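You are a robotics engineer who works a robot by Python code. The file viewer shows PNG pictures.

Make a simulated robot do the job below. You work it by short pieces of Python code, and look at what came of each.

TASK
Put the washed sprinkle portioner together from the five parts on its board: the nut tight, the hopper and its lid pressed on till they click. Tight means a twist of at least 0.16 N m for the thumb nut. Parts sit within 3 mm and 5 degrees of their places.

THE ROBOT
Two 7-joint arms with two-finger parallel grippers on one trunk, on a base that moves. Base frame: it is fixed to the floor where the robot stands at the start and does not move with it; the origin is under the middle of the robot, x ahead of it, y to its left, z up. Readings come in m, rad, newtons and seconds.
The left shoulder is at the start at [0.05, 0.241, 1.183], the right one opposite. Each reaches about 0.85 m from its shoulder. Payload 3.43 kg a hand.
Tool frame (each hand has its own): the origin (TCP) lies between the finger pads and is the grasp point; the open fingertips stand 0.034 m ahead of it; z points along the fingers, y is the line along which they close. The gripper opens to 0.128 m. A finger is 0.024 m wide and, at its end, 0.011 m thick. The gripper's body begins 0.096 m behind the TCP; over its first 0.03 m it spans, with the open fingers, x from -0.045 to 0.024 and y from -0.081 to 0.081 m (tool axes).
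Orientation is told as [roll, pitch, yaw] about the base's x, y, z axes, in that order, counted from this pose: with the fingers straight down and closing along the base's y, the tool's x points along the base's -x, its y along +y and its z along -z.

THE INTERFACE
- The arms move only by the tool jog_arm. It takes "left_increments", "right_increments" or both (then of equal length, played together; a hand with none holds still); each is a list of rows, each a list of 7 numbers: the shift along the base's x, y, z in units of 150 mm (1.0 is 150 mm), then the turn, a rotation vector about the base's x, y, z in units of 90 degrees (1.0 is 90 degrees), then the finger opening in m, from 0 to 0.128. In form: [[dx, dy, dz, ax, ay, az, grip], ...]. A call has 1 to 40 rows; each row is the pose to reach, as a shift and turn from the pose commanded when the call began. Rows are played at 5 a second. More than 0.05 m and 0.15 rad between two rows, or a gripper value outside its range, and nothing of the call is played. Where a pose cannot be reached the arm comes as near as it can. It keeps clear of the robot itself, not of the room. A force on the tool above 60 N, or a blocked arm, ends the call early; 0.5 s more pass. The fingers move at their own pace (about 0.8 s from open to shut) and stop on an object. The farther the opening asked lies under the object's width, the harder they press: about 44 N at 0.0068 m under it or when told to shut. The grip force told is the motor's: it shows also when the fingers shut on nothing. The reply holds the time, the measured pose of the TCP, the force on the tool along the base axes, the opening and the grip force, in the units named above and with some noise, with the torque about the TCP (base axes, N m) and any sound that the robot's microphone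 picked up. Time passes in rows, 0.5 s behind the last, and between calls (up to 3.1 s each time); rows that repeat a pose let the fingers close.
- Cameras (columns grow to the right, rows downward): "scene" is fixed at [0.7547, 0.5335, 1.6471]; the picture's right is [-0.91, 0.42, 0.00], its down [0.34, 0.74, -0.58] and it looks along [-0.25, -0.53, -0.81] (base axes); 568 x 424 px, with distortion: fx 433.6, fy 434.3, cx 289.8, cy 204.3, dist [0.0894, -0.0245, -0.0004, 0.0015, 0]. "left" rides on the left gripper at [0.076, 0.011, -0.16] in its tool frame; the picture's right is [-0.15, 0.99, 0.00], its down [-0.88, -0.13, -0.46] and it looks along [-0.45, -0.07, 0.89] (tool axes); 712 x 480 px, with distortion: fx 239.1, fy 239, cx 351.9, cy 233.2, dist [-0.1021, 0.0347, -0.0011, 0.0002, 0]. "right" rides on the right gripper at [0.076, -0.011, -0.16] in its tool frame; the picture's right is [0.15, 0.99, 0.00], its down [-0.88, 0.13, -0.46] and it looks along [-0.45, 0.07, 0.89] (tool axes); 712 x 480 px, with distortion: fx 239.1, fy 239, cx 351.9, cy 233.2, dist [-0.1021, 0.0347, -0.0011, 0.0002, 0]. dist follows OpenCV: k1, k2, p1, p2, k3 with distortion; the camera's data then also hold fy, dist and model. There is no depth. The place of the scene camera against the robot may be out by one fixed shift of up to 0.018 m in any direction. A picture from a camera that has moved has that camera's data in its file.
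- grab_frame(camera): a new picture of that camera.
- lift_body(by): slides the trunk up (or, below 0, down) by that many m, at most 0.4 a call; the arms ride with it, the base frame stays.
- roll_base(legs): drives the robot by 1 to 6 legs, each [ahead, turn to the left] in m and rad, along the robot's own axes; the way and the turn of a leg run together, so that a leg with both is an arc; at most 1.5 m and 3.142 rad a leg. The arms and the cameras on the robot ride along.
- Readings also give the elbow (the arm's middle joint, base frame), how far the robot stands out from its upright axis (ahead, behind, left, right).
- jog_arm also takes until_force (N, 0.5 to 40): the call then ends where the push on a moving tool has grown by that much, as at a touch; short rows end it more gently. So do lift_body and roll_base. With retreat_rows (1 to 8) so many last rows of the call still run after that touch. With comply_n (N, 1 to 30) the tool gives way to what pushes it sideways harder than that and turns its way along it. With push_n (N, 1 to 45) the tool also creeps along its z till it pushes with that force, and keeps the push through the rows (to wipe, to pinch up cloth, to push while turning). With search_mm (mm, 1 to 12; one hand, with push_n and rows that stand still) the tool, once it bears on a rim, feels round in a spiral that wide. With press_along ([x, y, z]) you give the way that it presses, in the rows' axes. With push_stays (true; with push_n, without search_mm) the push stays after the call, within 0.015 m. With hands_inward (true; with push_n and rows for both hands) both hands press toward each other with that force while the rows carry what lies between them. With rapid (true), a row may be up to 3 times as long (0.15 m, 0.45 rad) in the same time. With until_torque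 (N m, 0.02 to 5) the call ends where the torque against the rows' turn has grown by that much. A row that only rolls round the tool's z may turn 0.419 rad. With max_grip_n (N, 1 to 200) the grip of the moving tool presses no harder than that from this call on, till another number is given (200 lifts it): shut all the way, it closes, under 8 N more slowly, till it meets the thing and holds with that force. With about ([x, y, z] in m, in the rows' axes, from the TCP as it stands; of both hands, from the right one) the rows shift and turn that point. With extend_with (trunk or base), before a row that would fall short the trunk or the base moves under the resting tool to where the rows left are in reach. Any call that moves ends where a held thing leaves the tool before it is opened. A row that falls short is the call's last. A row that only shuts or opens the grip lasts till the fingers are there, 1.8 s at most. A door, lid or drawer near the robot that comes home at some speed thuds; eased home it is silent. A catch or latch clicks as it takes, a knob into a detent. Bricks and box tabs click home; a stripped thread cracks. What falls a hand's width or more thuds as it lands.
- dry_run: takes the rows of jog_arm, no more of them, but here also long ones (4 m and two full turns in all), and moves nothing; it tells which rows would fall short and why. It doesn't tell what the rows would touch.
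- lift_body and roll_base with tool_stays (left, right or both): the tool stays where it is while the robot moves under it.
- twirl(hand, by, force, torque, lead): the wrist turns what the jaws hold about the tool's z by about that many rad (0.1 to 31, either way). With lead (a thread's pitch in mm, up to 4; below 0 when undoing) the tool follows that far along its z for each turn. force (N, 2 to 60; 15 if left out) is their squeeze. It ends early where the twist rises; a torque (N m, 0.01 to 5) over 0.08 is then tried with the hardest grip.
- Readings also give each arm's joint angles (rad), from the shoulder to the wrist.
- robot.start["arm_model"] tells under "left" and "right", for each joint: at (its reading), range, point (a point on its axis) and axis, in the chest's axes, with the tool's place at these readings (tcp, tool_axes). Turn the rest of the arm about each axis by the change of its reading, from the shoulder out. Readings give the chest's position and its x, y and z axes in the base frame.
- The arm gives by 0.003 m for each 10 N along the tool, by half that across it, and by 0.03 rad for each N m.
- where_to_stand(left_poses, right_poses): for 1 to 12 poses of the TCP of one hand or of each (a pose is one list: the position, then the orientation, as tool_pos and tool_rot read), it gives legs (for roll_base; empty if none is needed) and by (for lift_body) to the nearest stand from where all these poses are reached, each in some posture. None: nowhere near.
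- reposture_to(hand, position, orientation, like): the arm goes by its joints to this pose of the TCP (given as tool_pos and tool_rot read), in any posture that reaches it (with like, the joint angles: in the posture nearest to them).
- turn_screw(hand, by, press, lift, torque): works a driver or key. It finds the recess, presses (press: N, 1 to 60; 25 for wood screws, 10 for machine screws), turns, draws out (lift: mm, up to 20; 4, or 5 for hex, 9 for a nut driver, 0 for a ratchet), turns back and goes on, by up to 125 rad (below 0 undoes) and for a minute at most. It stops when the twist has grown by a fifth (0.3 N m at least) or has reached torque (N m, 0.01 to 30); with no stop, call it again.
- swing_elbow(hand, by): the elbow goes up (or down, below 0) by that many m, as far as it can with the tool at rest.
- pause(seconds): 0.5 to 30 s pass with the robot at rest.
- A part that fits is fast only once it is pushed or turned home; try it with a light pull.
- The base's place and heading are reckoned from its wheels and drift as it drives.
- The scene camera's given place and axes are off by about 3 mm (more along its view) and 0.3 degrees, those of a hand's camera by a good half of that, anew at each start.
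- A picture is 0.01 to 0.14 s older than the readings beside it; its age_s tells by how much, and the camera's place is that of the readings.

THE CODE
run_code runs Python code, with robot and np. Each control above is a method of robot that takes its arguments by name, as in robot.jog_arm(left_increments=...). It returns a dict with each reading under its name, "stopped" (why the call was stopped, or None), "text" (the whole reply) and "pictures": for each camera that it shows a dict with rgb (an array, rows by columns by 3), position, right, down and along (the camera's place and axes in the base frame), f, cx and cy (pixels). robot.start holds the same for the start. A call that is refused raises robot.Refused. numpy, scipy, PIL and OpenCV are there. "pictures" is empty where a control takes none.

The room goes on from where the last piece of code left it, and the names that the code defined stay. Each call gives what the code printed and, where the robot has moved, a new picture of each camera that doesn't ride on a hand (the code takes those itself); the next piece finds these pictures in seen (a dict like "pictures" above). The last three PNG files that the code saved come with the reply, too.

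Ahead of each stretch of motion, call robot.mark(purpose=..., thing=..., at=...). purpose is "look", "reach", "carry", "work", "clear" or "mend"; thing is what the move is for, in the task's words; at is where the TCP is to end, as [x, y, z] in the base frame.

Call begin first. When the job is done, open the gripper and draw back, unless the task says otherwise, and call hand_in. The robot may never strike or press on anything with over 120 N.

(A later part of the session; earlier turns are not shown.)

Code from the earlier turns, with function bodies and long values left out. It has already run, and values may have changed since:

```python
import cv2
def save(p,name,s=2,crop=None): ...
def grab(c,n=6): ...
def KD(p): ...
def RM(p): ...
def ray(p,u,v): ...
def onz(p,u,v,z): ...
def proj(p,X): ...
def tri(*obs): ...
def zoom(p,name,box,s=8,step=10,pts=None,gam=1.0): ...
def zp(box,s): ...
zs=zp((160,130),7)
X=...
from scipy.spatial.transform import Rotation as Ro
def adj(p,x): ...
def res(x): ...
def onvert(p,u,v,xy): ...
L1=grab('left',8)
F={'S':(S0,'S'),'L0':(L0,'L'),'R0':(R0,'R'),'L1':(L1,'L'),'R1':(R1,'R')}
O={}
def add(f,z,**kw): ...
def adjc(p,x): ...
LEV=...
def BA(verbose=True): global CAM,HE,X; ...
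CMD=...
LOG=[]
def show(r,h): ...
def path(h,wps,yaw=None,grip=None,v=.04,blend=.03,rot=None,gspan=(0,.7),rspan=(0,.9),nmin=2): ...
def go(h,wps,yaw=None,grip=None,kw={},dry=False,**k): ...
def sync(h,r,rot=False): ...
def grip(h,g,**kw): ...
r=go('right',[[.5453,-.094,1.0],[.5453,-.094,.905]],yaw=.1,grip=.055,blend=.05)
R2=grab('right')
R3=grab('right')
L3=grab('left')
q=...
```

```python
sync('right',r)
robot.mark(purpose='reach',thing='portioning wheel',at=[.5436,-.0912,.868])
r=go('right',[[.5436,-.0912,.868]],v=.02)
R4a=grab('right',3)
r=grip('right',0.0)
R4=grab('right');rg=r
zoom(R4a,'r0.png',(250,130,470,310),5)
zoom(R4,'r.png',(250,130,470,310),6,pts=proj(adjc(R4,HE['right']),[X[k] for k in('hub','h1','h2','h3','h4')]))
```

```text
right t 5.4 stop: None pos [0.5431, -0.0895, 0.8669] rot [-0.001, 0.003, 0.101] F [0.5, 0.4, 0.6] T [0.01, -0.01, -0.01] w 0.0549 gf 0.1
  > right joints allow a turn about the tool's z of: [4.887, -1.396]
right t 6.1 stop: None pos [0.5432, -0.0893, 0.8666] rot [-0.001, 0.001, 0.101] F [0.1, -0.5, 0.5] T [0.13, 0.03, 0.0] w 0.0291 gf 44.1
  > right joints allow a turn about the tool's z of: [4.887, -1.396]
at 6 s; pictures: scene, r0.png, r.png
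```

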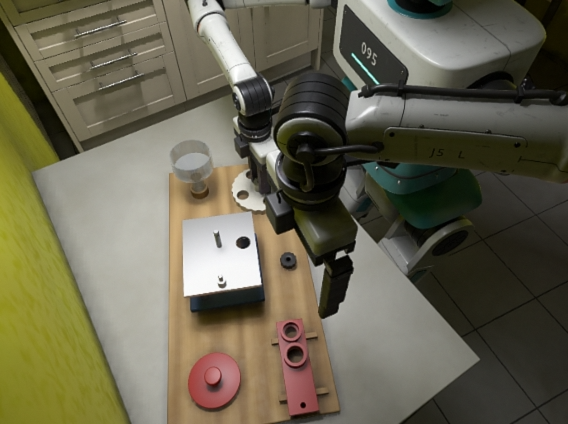

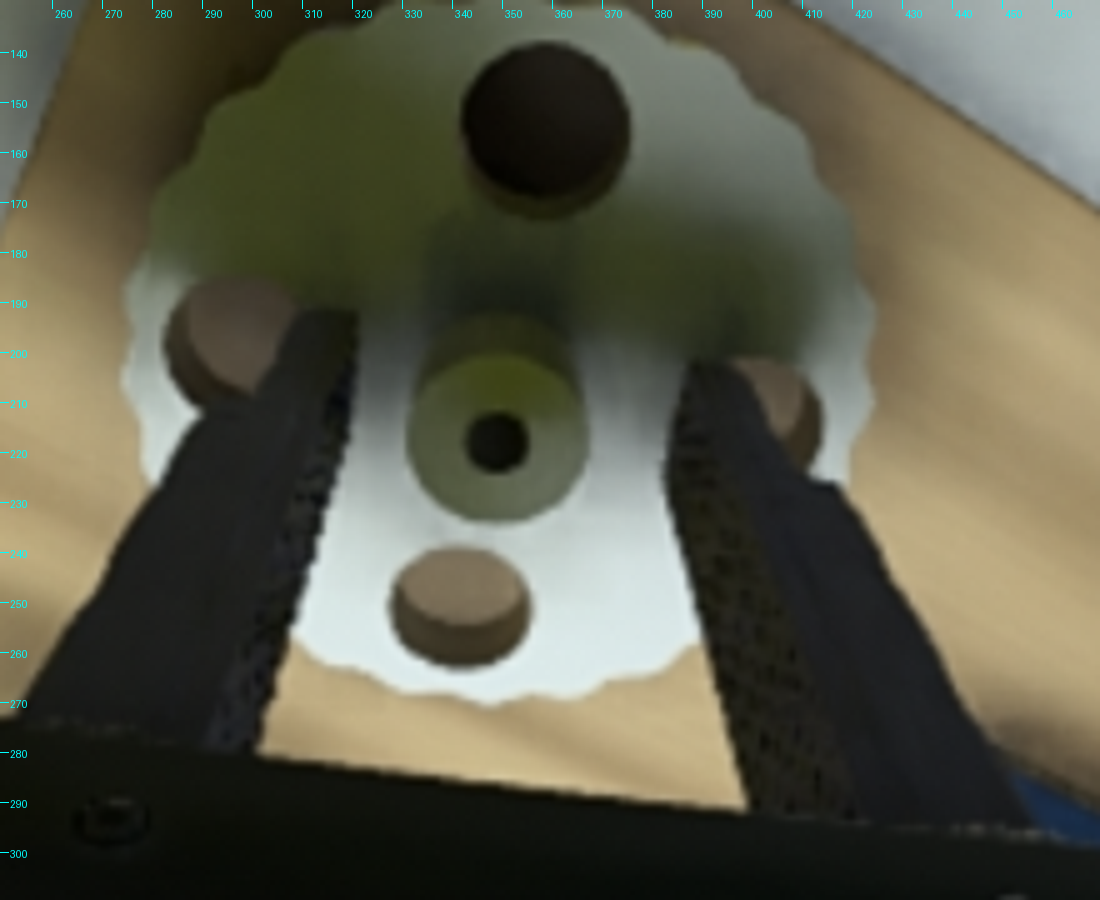

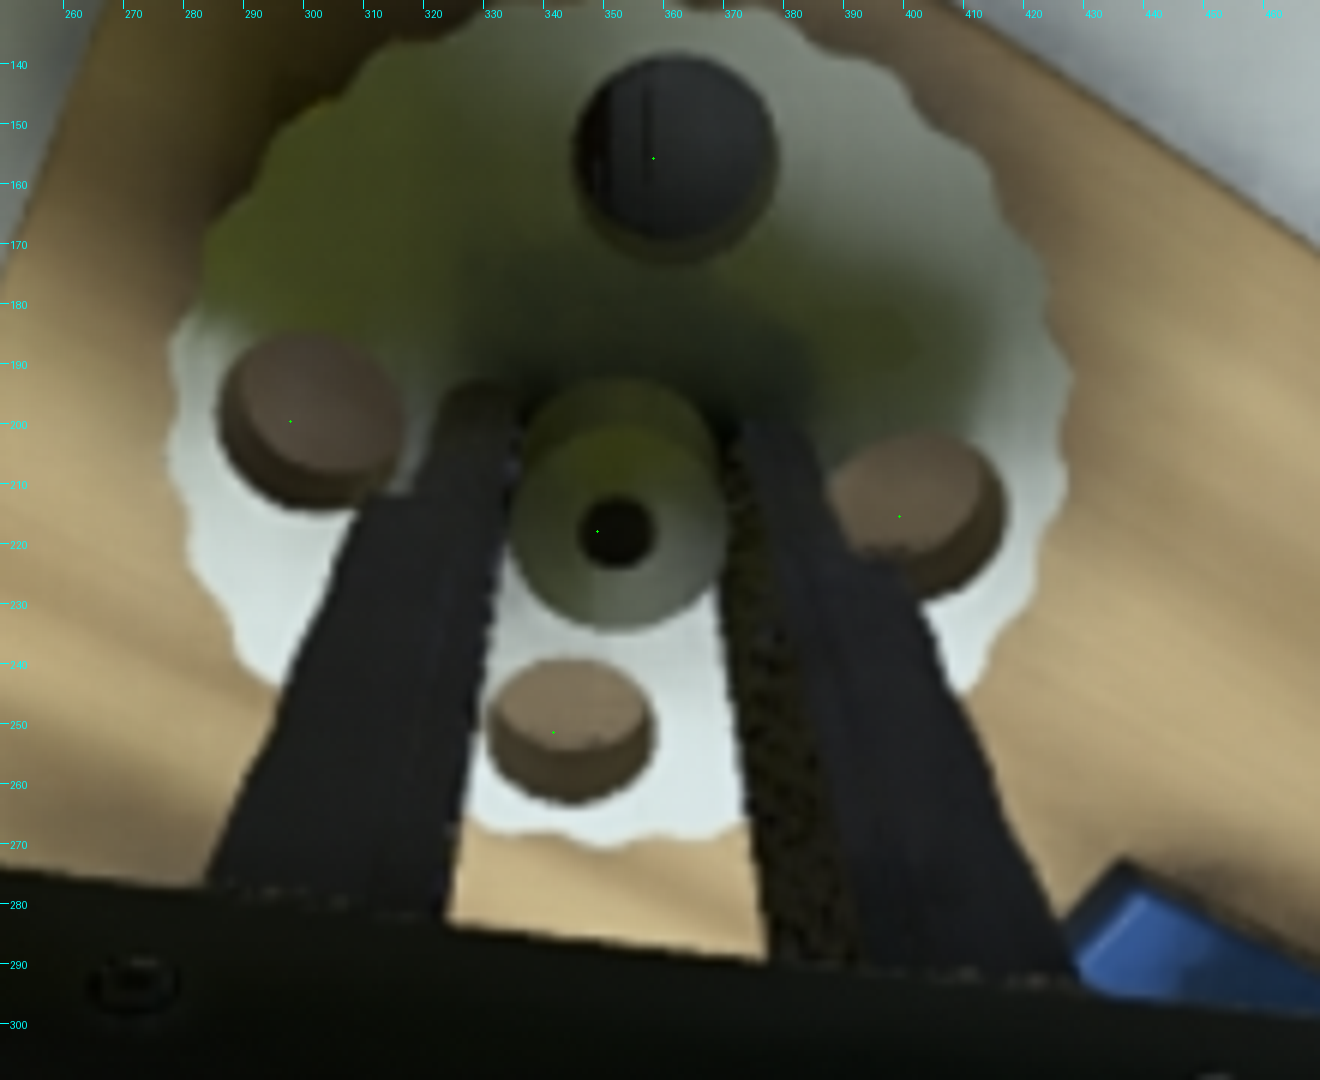

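```python
def cam(h,p): return adjc(p,HE[h])
def toolT(r,h): return np.array(r[h+'_tool_pos']),Ro.from_euler('xyz',r[h+'_tool_rot']).as_matrix()
p,R=toolT(rg,'right');hubw=onz(cam('right',R4),352.3,218.2,X['hub'][2]);print('hub in hand',R.T@(hubw-p),'cam',R.T@(R4['position']-p))
sync('right',r)
robot.mark(purpose='carry',thing='portioning wheel',at=[.692,.079,.972])
r=go('right',[[.5432,-.0893,1.02],[.635,-.012,1.04]],yaw=-.245,blend=.05,rspan=(.2,1))
R5=grab('right');L5=grab('left');S5=grab('scene')
save(R5,'r0.png',2)
zoom(R5,'r.png',(380,150,560,310),7,pts=proj(cam('right',R5),[X[k] for k in('spin','stud','pl1','pl4','drop','nut')]))
save(L5,'l.png',2)
```

```text
hub in hand [-0.0001  0.0005 -0.0143] cam [-0.0754 -0.0115  0.1606]
right t 8.7 stop: None pos [0.6344, -0.0121, 1.0423] rot [-0.002, -0.002, -0.247] F [0.3, -1.6, -1.9] T [0.03, 0.0, -0.04] w 0.0291 gf 44.2
  > right joints allow a turn about the tool's z of: [5.061, -1.396]
at 9 s; pictures: scene, r0.png, r.png, l.png
```

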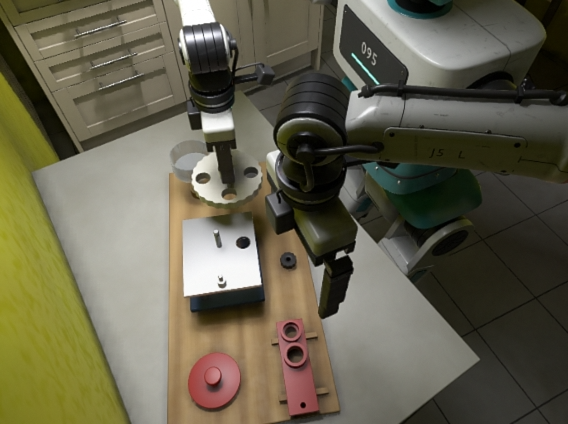

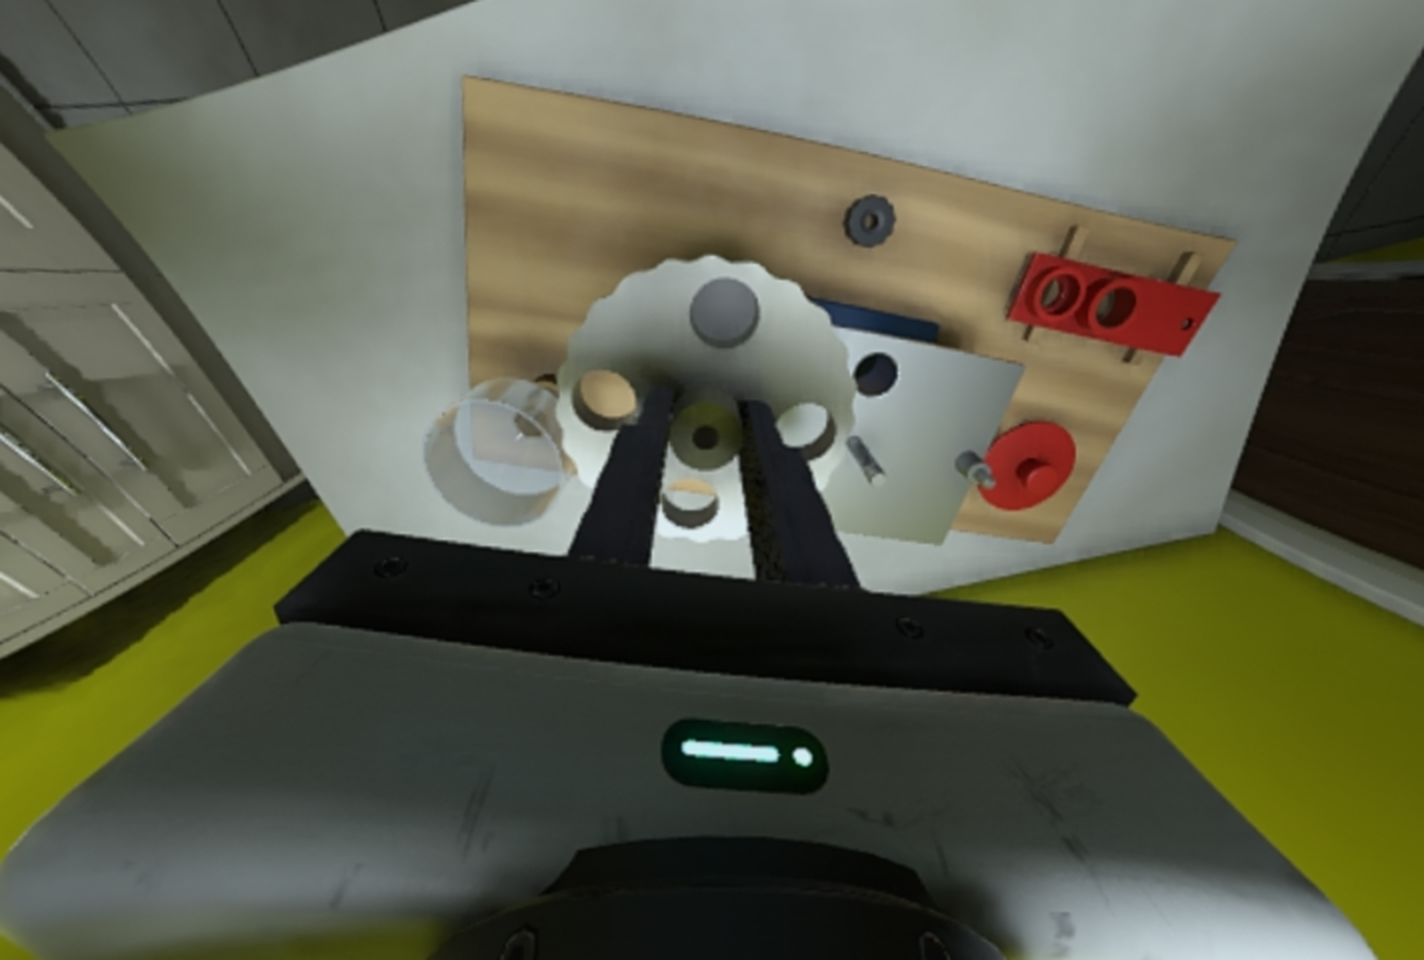

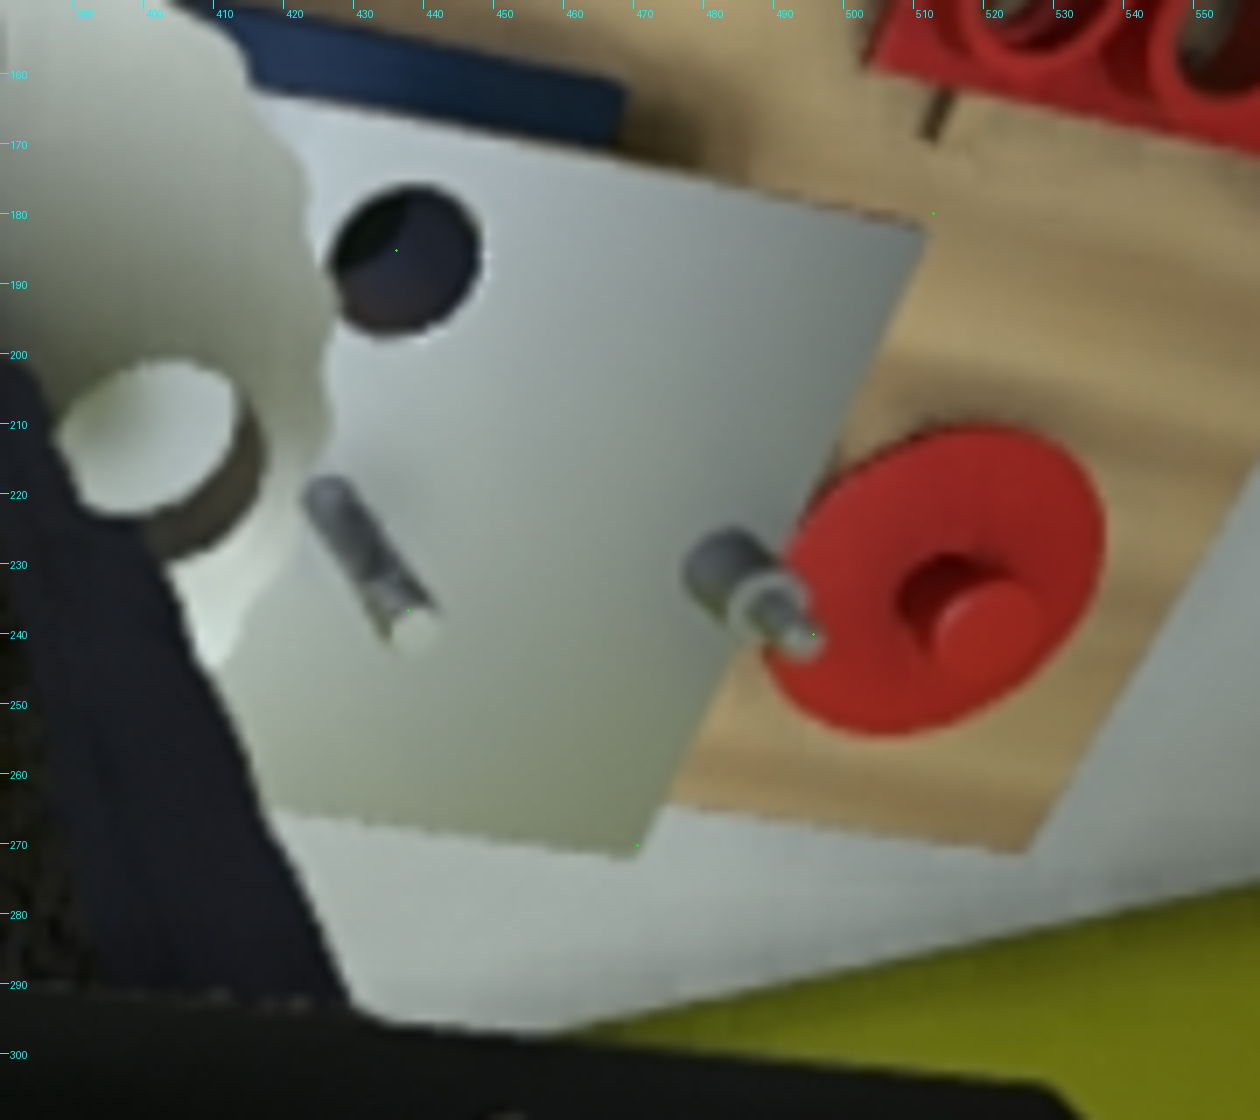

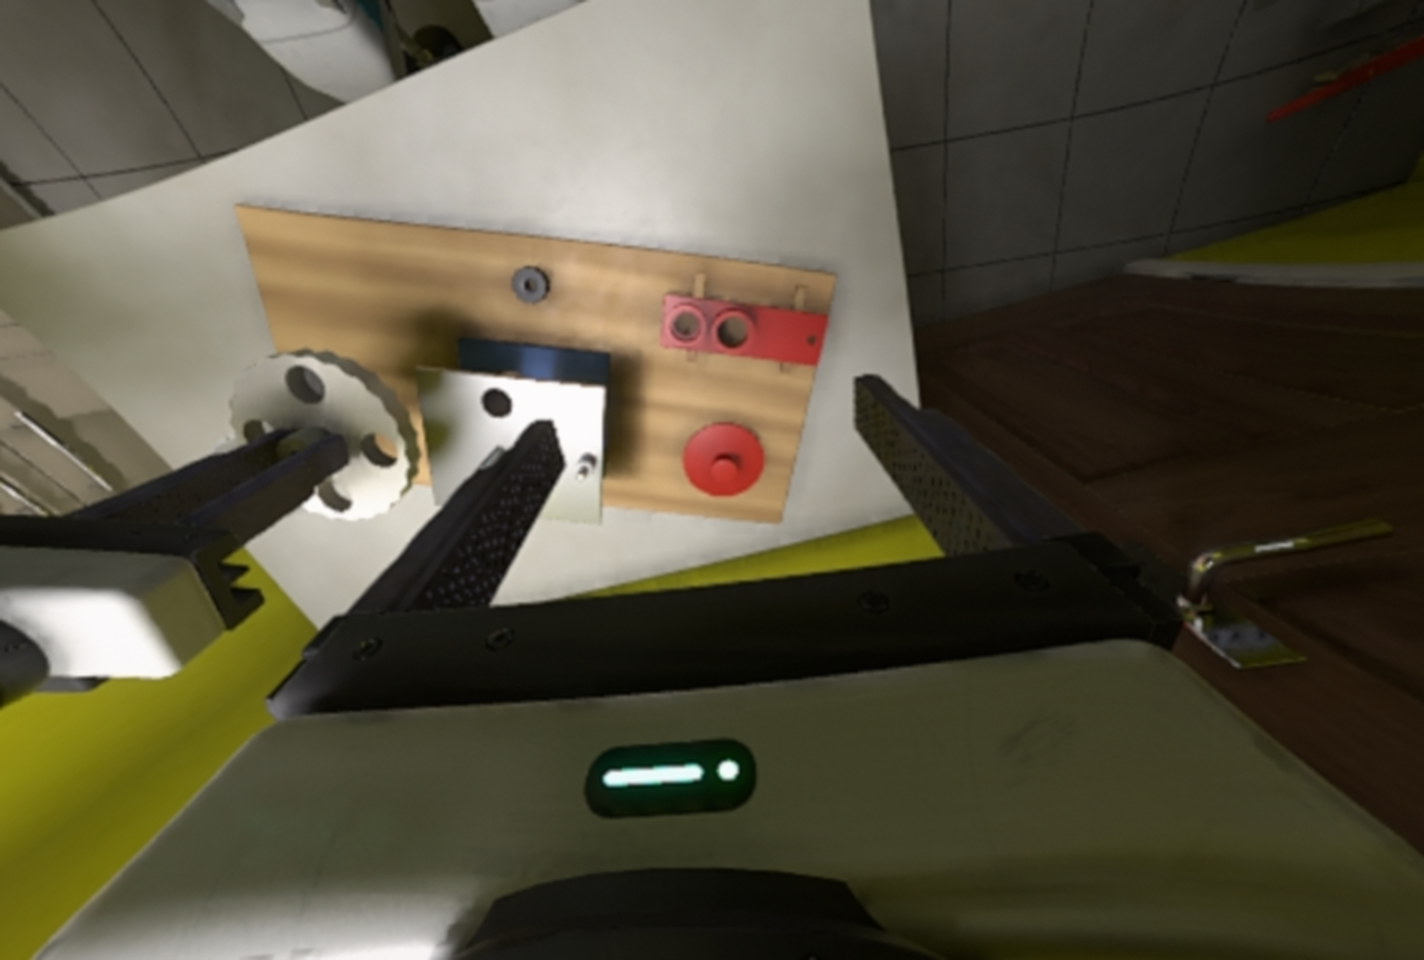

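```python
F['R4']=(R4a,'R');F['R5']=(R5,'R')
add('R4',zp((250,130),5),hub=(497,442),h1=(546,131),h4=(460,609))
add('R5',zp((380,150),7),spin=(415,630),spinb=(327,497),stud=(802,639),drop=(406,262),pl1=(930,230),pl4=(636,860),knob=(989,630),lid=(937,584),corner4=(1026,854),sh=(767,607),studb=(724,567))
add('L1',zp((270,120),8),corner4=(962,1138))
add('S',zs,spinb=(416,811),studb=(436,1080))
add('R1',zp((270,110),6),spinb=(899,961))
LEV[3]=('pl1','pl2','pl3','pl4','drop','spinb','studb');LEV[0]=('corner','corner2','corner3','corner4')
zoom(R5,'r.png',(415,205,505,255),16,5)
zoom(R5,'r0.png',(400,80,630,190),7,10,pts=proj(cam('right',R5),[X[k] for k in('nut','corner2','b1','b2','b3','b4','bhole','bmid','bend')]))
add('R5',zp((0,0),2),corner=(463,76))
BA()
q=cam('right',R5)
for k in('spinb','spin','studb','stud','drop','pl1','pl4'): print(k,onz(q,*O[k]['R5'],X[k][2]))
```

```text
cost 56.69899972142893 {'left': array([-0.001 , -0.0005, -0.0004, -0.0011, -0.0001, -0.0006]), 'right': array([-0.0018,  0.0001,  0.0002,  0.0025,  0.0007,  0.0025]), 'scene': array([ 0.0012, -0.0112, -0.0009, -0.0014,  0.0094, -0.0003])} odo [ 0.0036  0.0016 -0.    ]
hub [ 0.5444 -0.0936  0.8507] {'S': 0.2, 'L0': 0.1, 'R0': 0.0, 'L1': 0.2, 'R1': 0.3, 'R2': 0.2, 'R4': 0.1}
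h1 [ 0.4988 -0.0969  0.8279] {'S': 0.1, 'L0': 0.3, 'R0': 0.1, 'L1': 0.1, 'R1': 0.2, 'R2': 0.2, 'R4': 0.2}
h2 [ 0.5477 -0.1391  0.8278] {'S': 0.1, 'L0': 0.2, 'R0': 0.1, 'L1': 0.1, 'R1': 0.3, 'R2': 0.3}
h3 [ 0.5407 -0.0478  0.8278] {'S': 0.1, 'L0': 0.1, 'R0': 0.1, 'L1': 0.1, 'R1': 0.3, 'R2': 0.4}
nut [0.5639 0.1135 0.8265] {'S': 0.1, 'L0': 0.3, 'R0': 0.5, 'L1': 0.1, 'R1': 0.2, 'R2': 0.3}
corner [ 0.4415 -0.1614  0.8079] {'S': 0.3, 'L0': 0.1, 'R0': 0.2, 'L1': 0.2, 'R1': 0.2, 'R2': 0.0, 'R5': 0.2}
bhole [0.6593 0.3815 0.8256] {'S': 0.1, 'L0': 0.2, 'L1': 0.1, 'R1': 0.5, 'R2': 0.1}
bmid [0.6373 0.3031 0.8415] {'S': 0.3, 'L0': 0.3, 'L1': 0.2, 'R2': 0.0}
bend [0.6251 0.2581 0.8377] {'S': 0.3, 'L0': 0.4, 'L1': 0.3, 'R2': 0.3}
corner2 [0.6016 0.4133 0.8079] {'S': 0.4, 'L0': 0.1, 'L1': 0.5, 'R1': 0.3, 'R2': 0.1}
drop [0.6495 0.0897 0.9191] {'S': 0.1, 'L0': 0.5, 'L1': 0.4, 'R5': 0.4}
pl1 [0.6517 0.1868 0.9187] {'S': 0.6, 'L0': 0.6, 'L1': 0.6, 'R5': 0.5}
b1 [0.5937 0.2427 0.8256] {'S': 0.1, 'L0': 0.3, 'L1': 0.6, 'R1': 0.6, 'R2': 0.7}
b2 [0.6431 0.2288 0.8256] {'S': 0.2, 'L0': 0.6, 'L1': 0.2, 'R1': 0.7, 'R2': 0.3}
b3 [0.6376 0.3999 0.8255] {'S': 0.2, 'L0': 0.5, 'L1': 0.2, 'R1': 0.5, 'R2': 0.0}
b4 [0.6872 0.3863 0.8256] {'S': 0.1, 'L0': 0.1, 'L1': 0.3, 'R1': 0.7, 'R2': 0.4}
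h4 [ 0.5902 -0.0901  0.8278] {'S': 0.1, 'R0': 0.2, 'L1': 0.3, 'R1': 0.2, 'R2': 0.1, 'R4': 0.2}
pl2 [0.6074 0.0268 0.9187] {'S': 0.4, 'L1': 0.3, 'R1': 0.6}
pl3 [ 0.7406 -0.0096  0.9188] {'S': 0.2, 'R1': 0.3}
pl4 [0.7858 0.1492 0.9188] {'S': 0.3, 'L1': 0.4, 'R5': 0.5}
stud [0.7154 0.1557 0.9509] {'S': 0.2, 'L1': 0.7, 'R5': 0.3}
spin [0.6941 0.0777 0.9698] {'S': 0.1, 'R1': 0.6, 'R5': 0.3}
corner3 [ 0.7277 -0.2411  0.8079] {'S': 0.1, 'R1': 0.1}
knob [0.7845 0.275  0.8435] {'S': 0.0, 'L1': 0.1, 'R5': 0.0}
lid [0.7849 0.2763 0.8176] {'S': 0.5, 'L1': 0.6, 'R5': 0.4}
spinb [0.6941 0.0777 0.9189] {'R5': 0.3, 'S': 0.1, 'R1': 0.7}
corner4 [0.8888 0.3339 0.8079] {'R5': 0.1, 'L1': 0.1}
studb [0.7163 0.1568 0.919 ] {'R5': 0.3, 'S': 0.4}
spinb [0.6946 0.0779 0.9189]
spin [0.6954 0.0781 0.9698]
studb [0.7175 0.1575 0.919 ]
stud [0.7159 0.156  0.9509]
drop [0.6503 0.0904 0.9191]
pl1 [0.6527 0.1867 0.9187]
pl4 [0.7874 0.1492 0.9188]
at 9 s; pictures: r.png, r0.png
```

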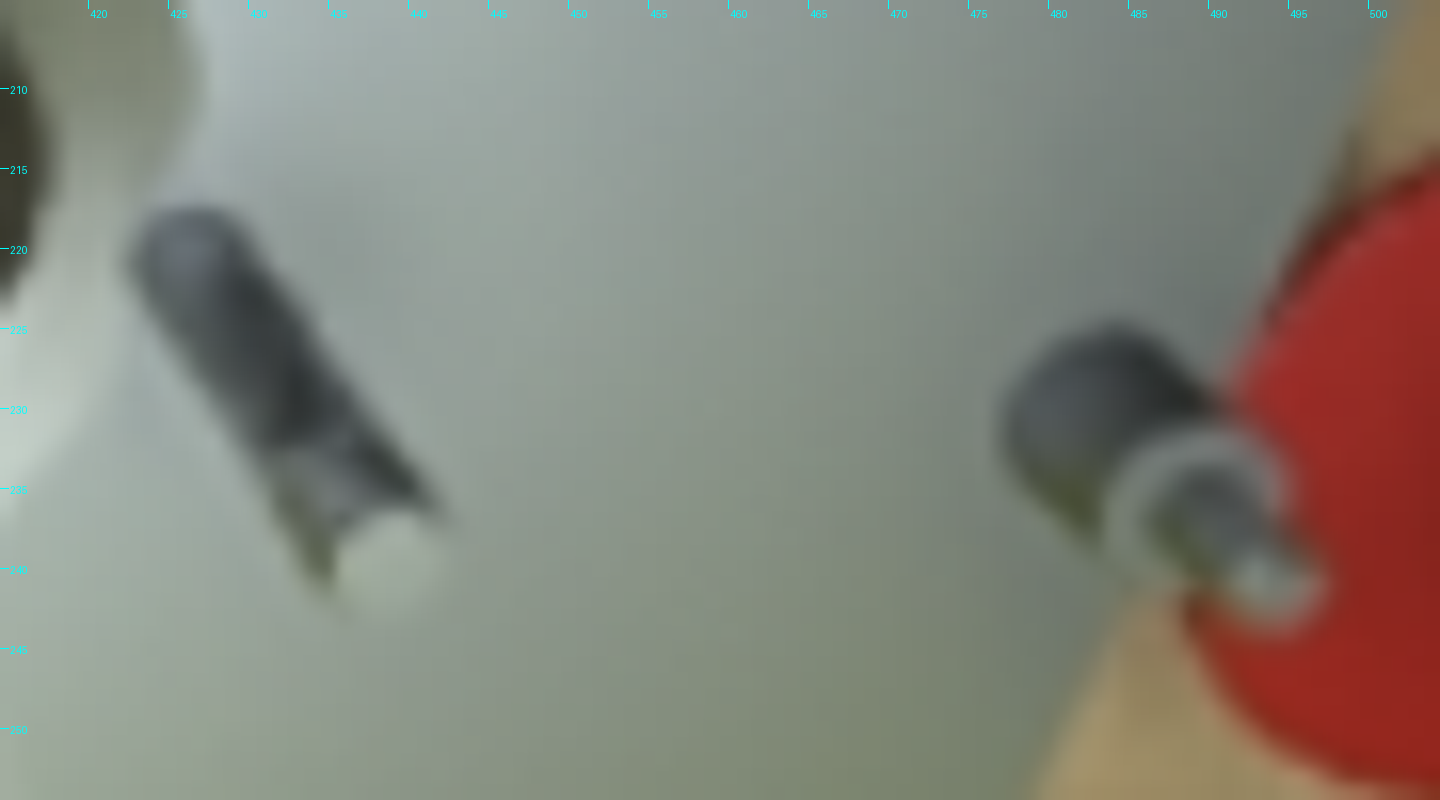

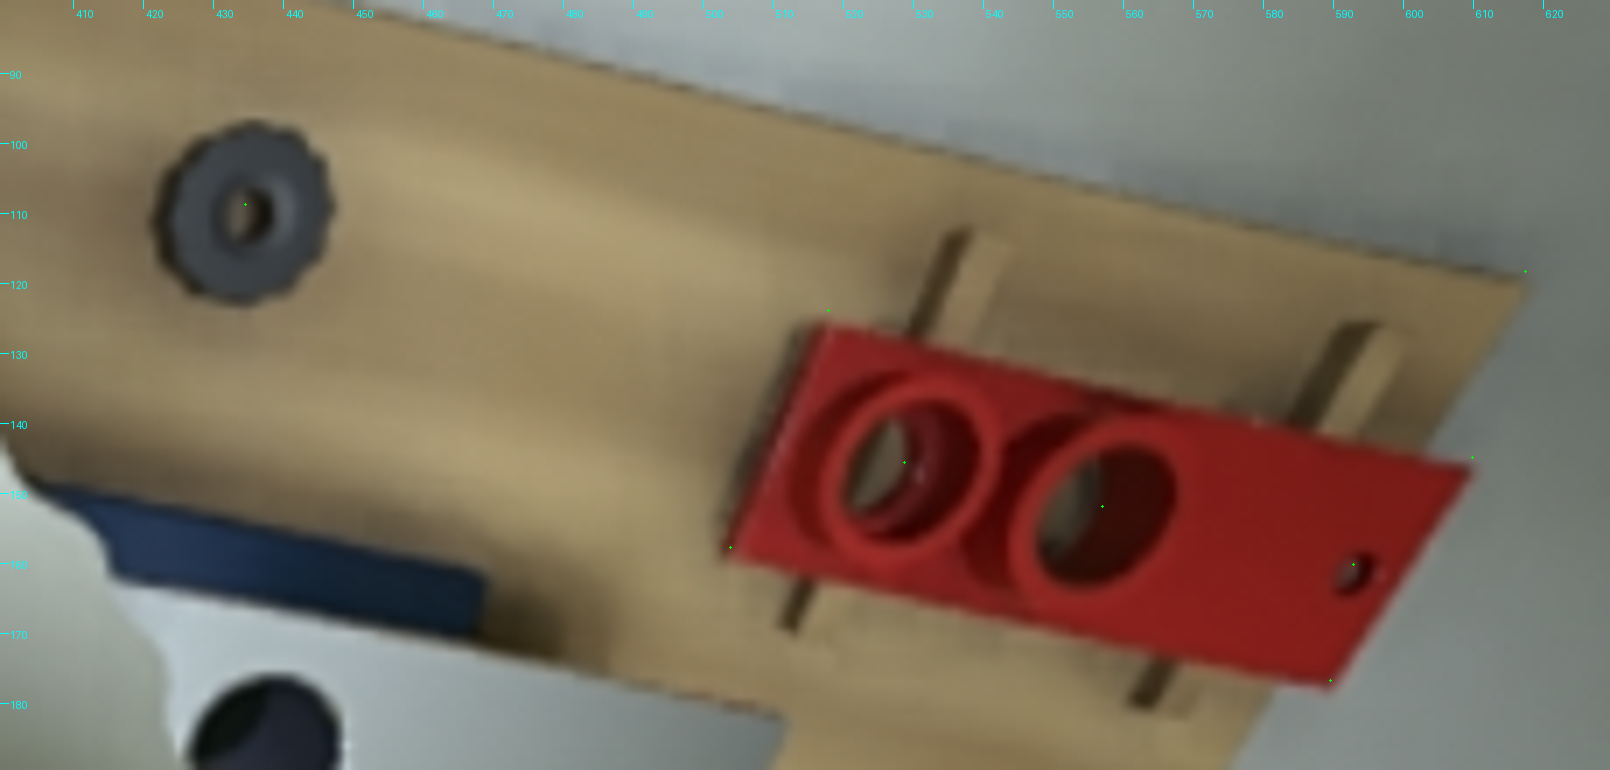

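```python
add('R5',zp((400,80),7),nut=(250,215),corner2=(1531,284),b1=(828,323),b2=(731,559),b3=(1477,468),b4=(1334,691),bhole=(1356,574),bmid=(1106,517),bend=(909,472))
add('R5',zp((415,205),16),spin=(390,568),spinb=(190,262))
BA(False)
for k in('spin','spinb','stud','studb','nut','bmid','bhole','bend','hub','h1','corner'):print(k,X[k])
q=cam('right',R5);p5,Rr5=toolT(r,'right')
p,R=toolT(rg,'right');hubh=R.T@(onz(cam('right',R4),352.3,218.2,X['hub'][2])-p);print('hub in hand',hubh)
hw=onz(q,352.3,218.2,R5['position'][2]-R4['position'][2]+X['hub'][2]);print(hw,p5)
for k in('spinb','spin'): s=onz(q,*O[k]['R5'],X[k][2]);print(k,s,'tcp target',s-hw+p5)
print('shoulder',onvert(CAM['R5'],*O['sh']['R5'],X['studb'][:2]),'thread start',onvert(CAM['R5'],434.5,234.3,X['spinb'][:2]))
zoom(R5,'r.png',(250,130,470,310),6,pts=[(352.3,218.2)])
```

```text
cost 59.87555673172466 {'left': array([-0.0011, -0.0005, -0.0004, -0.001 , -0.0001, -0.0005]), 'right': array([-0.0018, -0.    ,  0.0001,  0.0023,  0.0005,  0.0025]), 'scene': array([ 0.0012, -0.0114, -0.0008, -0.0013,  0.0094, -0.0004])} odo [0.0036 0.0016 0.    ]
spin [0.6942 0.0777 0.9701]
spinb [0.6943 0.0778 0.9191]
stud [0.7152 0.1556 0.9509]
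studb [0.7162 0.1567 0.9191]
nut [0.5638 0.1134 0.8266]
bmid [0.6372 0.3029 0.8415]
bhole [0.6592 0.3813 0.8256]
bend [0.6249 0.258  0.8378]
hub [ 0.5443 -0.0937  0.8507]
h1 [ 0.4987 -0.097   0.8279]
corner [ 0.4414 -0.1615  0.8079]
hub in hand [ 0.0003 -0.0018 -0.0159]
[ 0.6348 -0.0139  1.0267] [ 0.6344 -0.0121  1.0423]
spinb [0.695  0.078  0.9191] tcp target [0.6946 0.0798 0.9346]
spin [0.6957 0.0781 0.9701] tcp target [0.6953 0.0799 0.9857]
shoulder [0.7161 0.1567 0.9364] thread start [0.6947 0.0771 0.9562]
at 9 s; pictures: r.png
```

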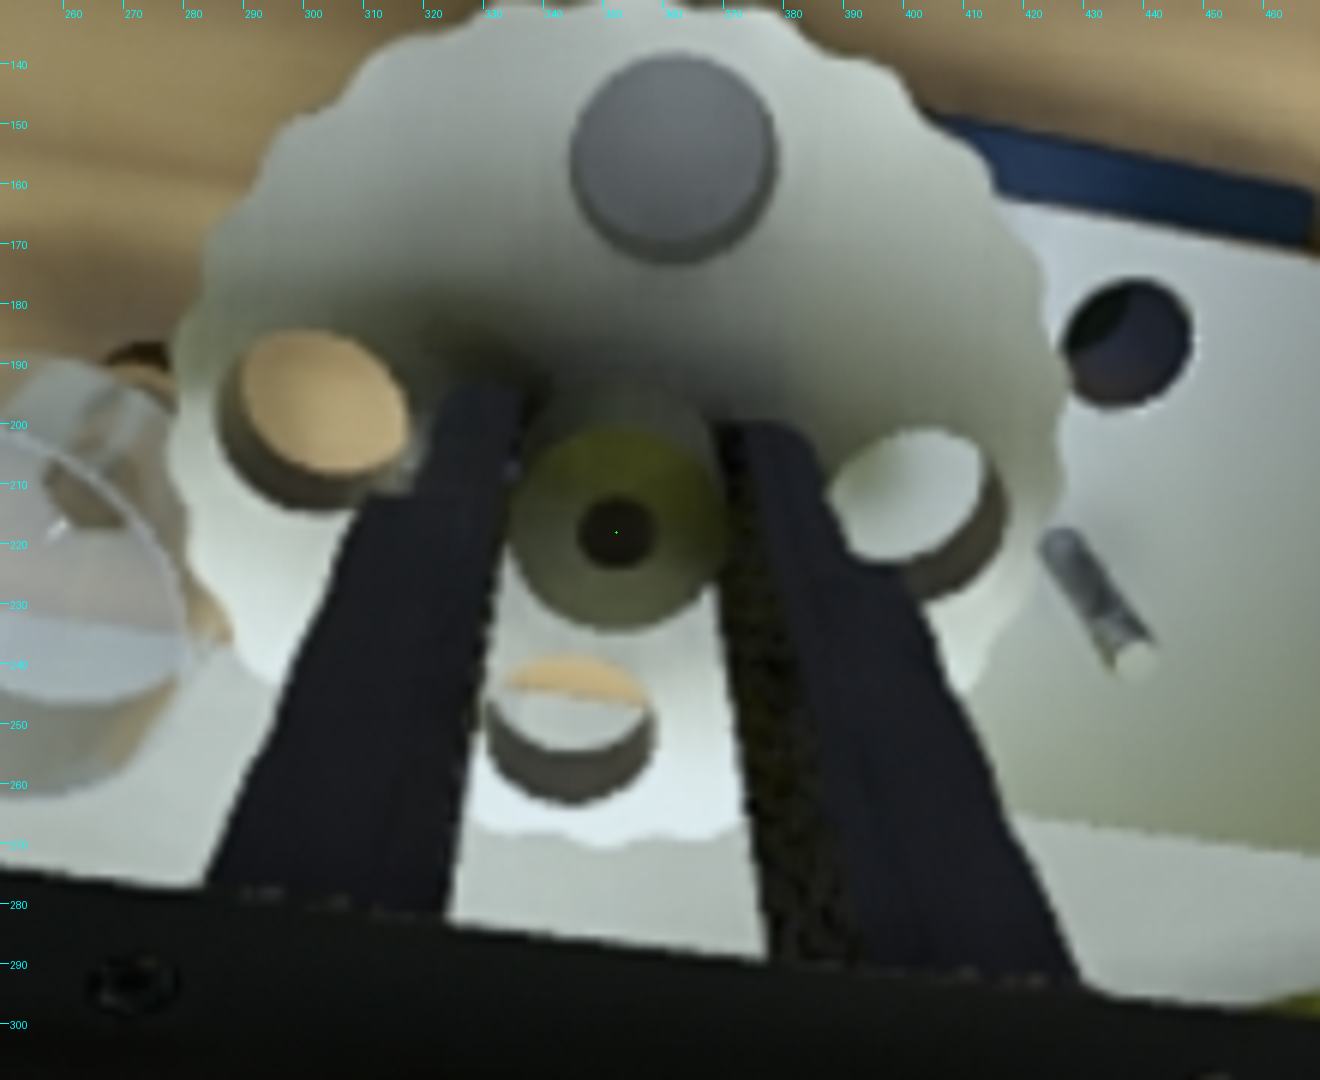

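```python
go('right',[[.6948,.0798,1.037]],dry=True)
r=go('right',[[.6948,.0798,1.037]],v=.025)
R6=grab('right');q=cam('right',R6)
zoom(R6,'r.png',(230,100,480,290),6,pts=proj(q,[X[k] for k in('stud','studb','pl1','pl2','pl3','pl4','drop')]))
print(R6['position']-R5['position'],Ro.from_matrix(RM(R6)@RM(R5).T).as_rotvec())
print(onz(q,352.3,218.2,R6['position'][2]-R4['position'][2]+X['hub'][2]))
```

```text
every row is in reach
right t 10.4 stop: None pos [0.6948, 0.0802, 1.0389] rot [-0.003, -0.002, -0.246] F [-0.4, -0.6, -2.1] T [0.01, 0.01, 0.02] w 0.0291 gf 44.2
  > right joints allow a turn about the tool's z of: [4.712, -1.222]
[ 0.0591  0.0916 -0.0046] [ 0.0009 -0.0003  0.0001]
[0.694  0.0779 1.0221]
at 10 s; pictures: scene, r.png
```

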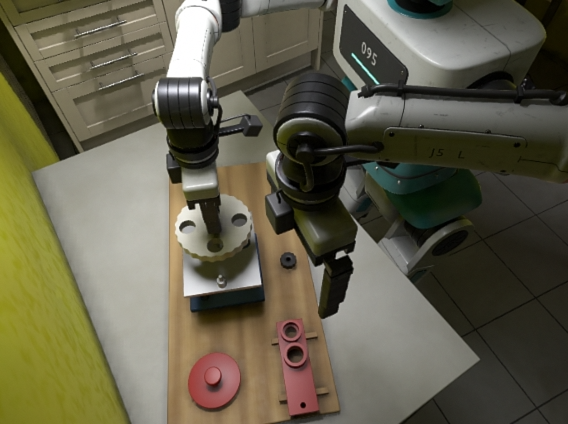

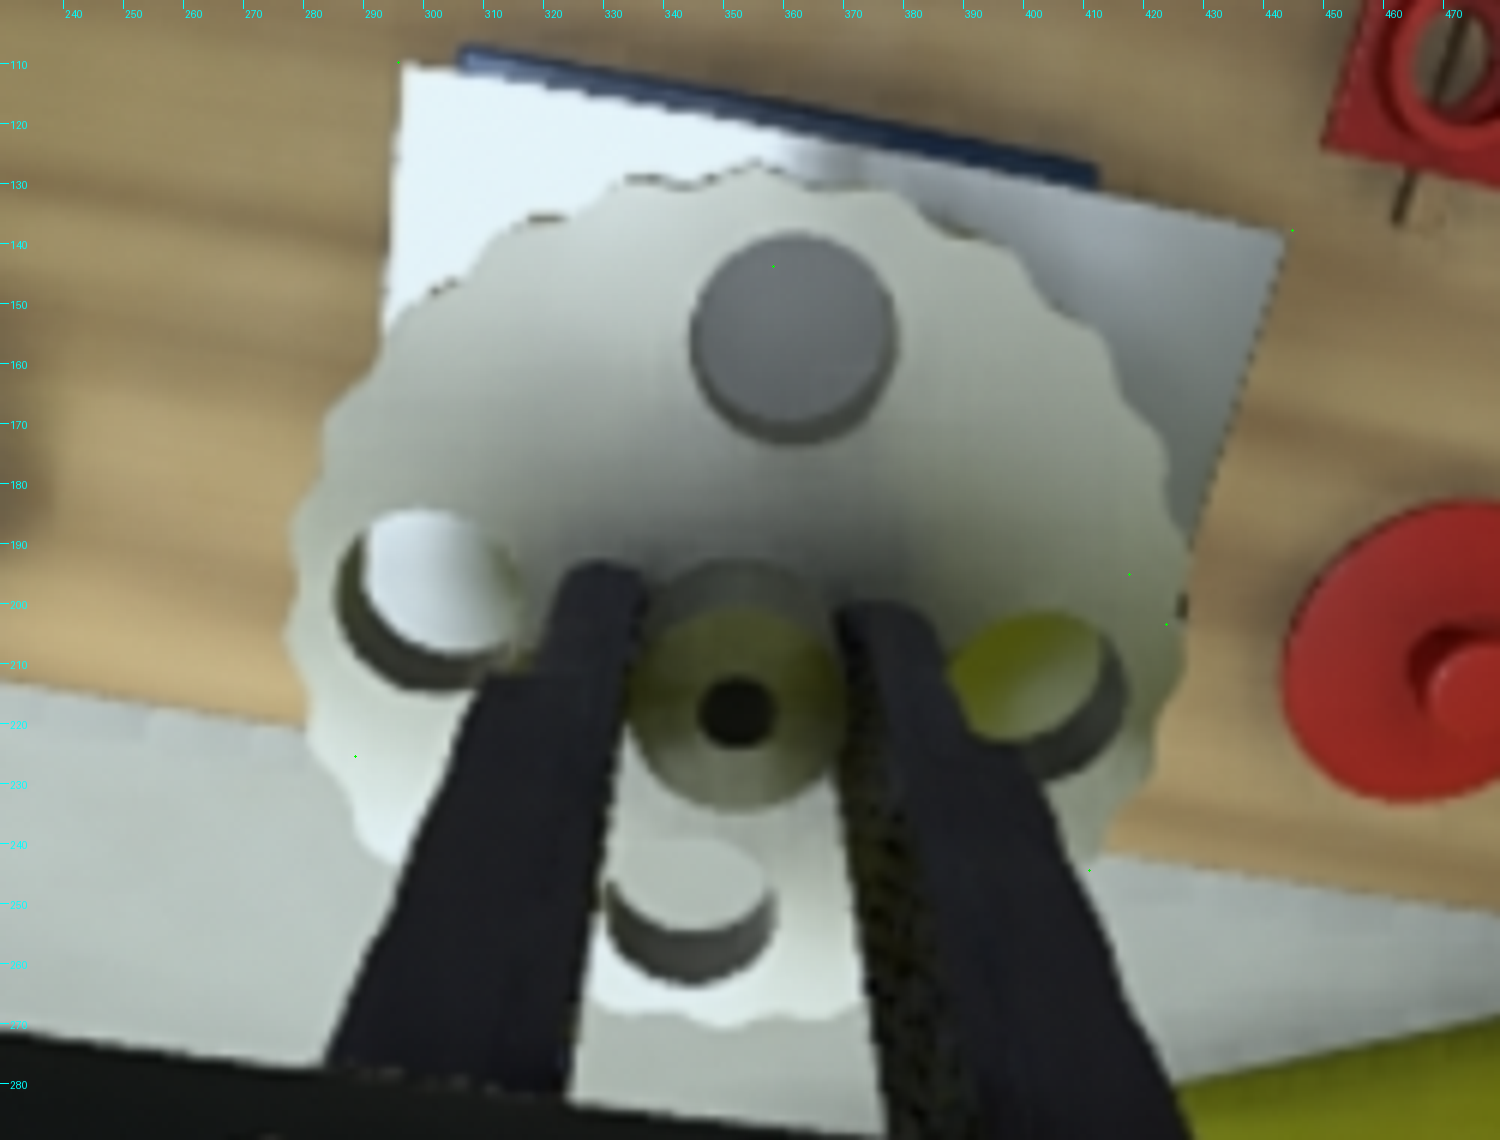

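```python
r=go('right',[[.6950,.0798,.968]],v=.02,kw=dict(until_force=6))
R7=grab('right');q=cam('right',R7)
zoom(R7,'r.png',(230,100,480,290),6,pts=proj(q,[X[k] for k in('stud','studb','pl1','pl2','pl3','pl4','drop','spin')]))
```

```text
right t 12.2 stop: stopped in row 3 (right hand): the force on the tool changed by as much as was asked; the commanded pose now lies on the row's line, as far along as the tool got pos [0.6923, 0.0779, 1.0186] rot [-0.002, 0.0, -0.247] F [0.5, -0.1, -2.1] T [-0.03, 0.01, 0.02] w 0.0291 gf 44.2
  > right joints allow a turn about the tool's z of: [4.712, -1.222]
  > stopped in row 3 (right hand): the force on the tool changed by as much as was asked; the commanded pose now lies on the row's line, as far along as the tool got
at 12 s; pictures: scene, r.png
```

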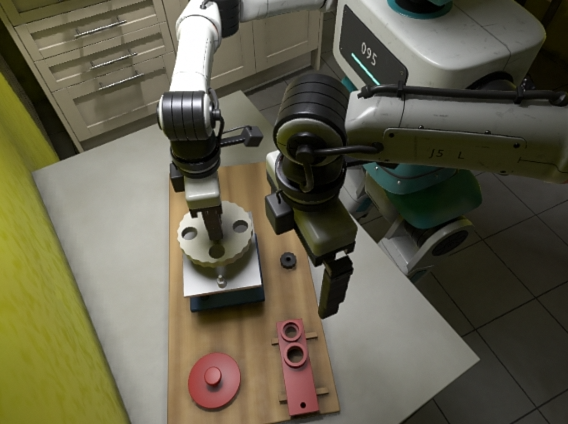

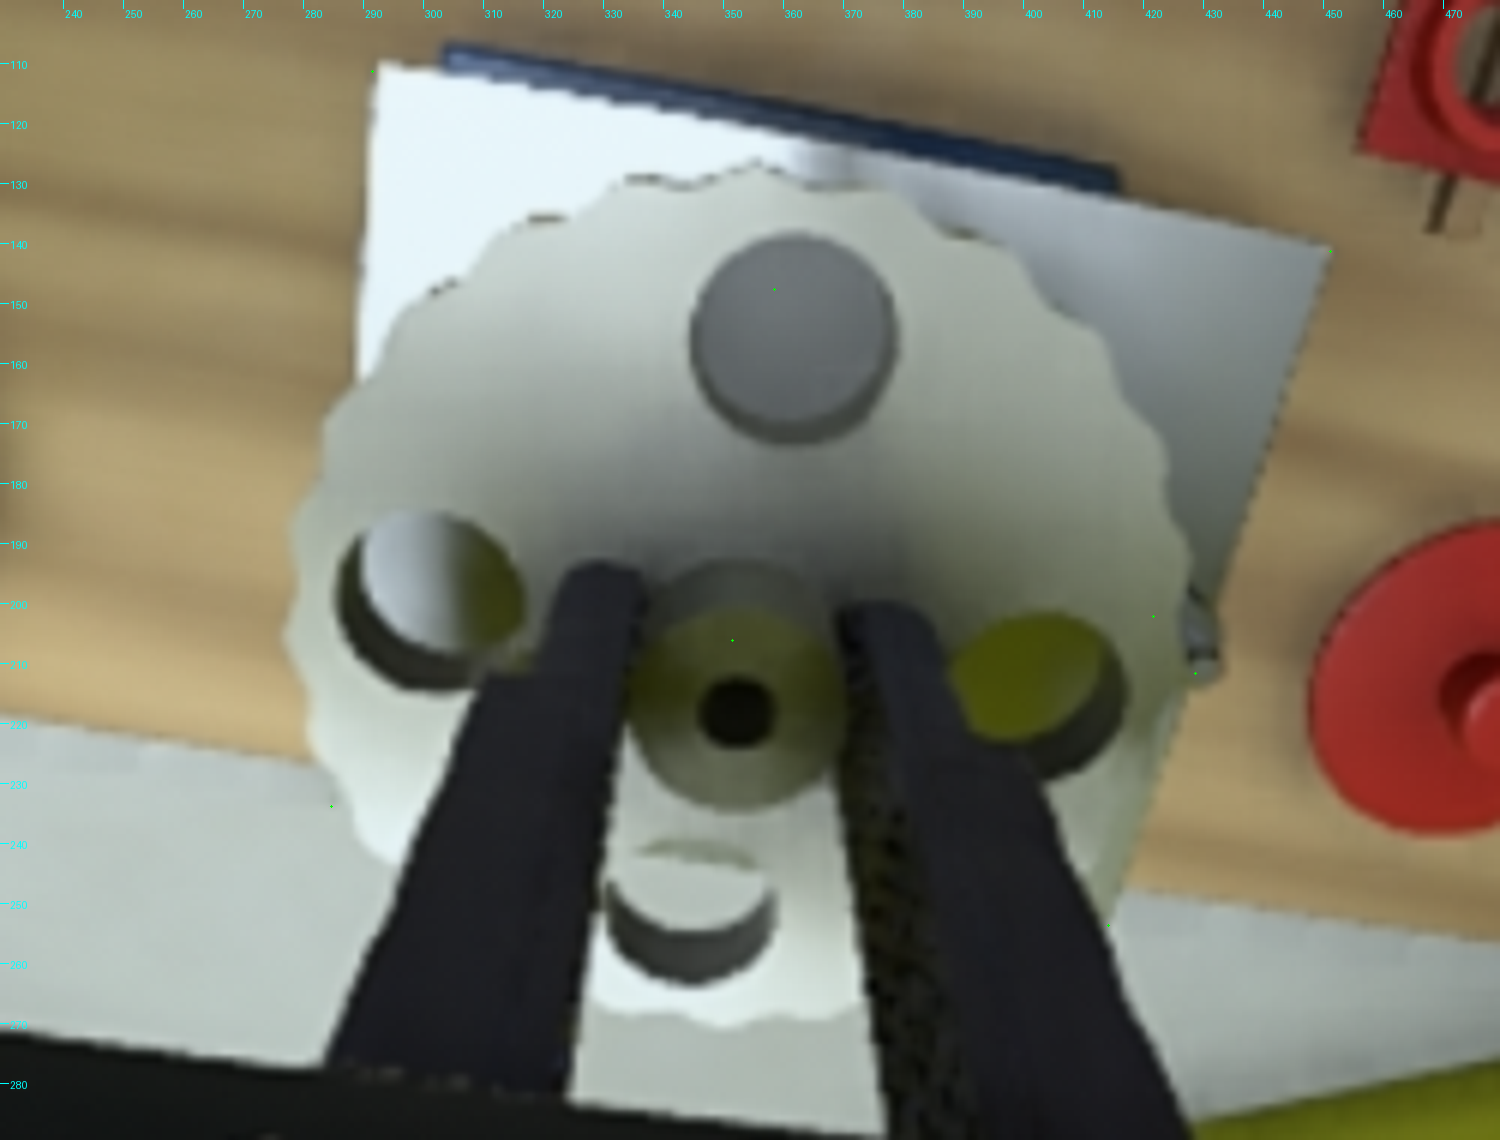

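```python
print(R7['position']-R6['position'])
p=CMD['right'][0]
r=go('right',[[p[0],p[1],.968]],v=.02,kw=dict(until_force=8))
R8=grab('right');q=cam('right',R8)
zoom(R8,'r.png',(230,100,480,290),6,pts=proj(q,[X[k] for k in('stud','studb','pl1','pl2','pl3','pl4','drop','spin')]))
```

```text
[-0.0007  0.0005 -0.0201]
right t 13.2 stop: stopped in row 2 (right hand): the force on the tool changed by as much as was asked; the commanded pose now lies on the row's line, as far along as the tool got pos [0.6925, 0.0778, 1.0185] rot [-0.002, -0.002, -0.247] F [0.0, -0.7, 0.2] T [0.05, -0.01, 0.01] w 0.0291 gf 43.8
  > right joints allow a turn about the tool's z of: [4.712, -1.222]
  > stopped in row 2 (right hand): the force on the tool changed by as much as was asked; the commanded pose now lies on the row's line, as far along as the tool got
at 13 s; pictures: scene, r.png
```

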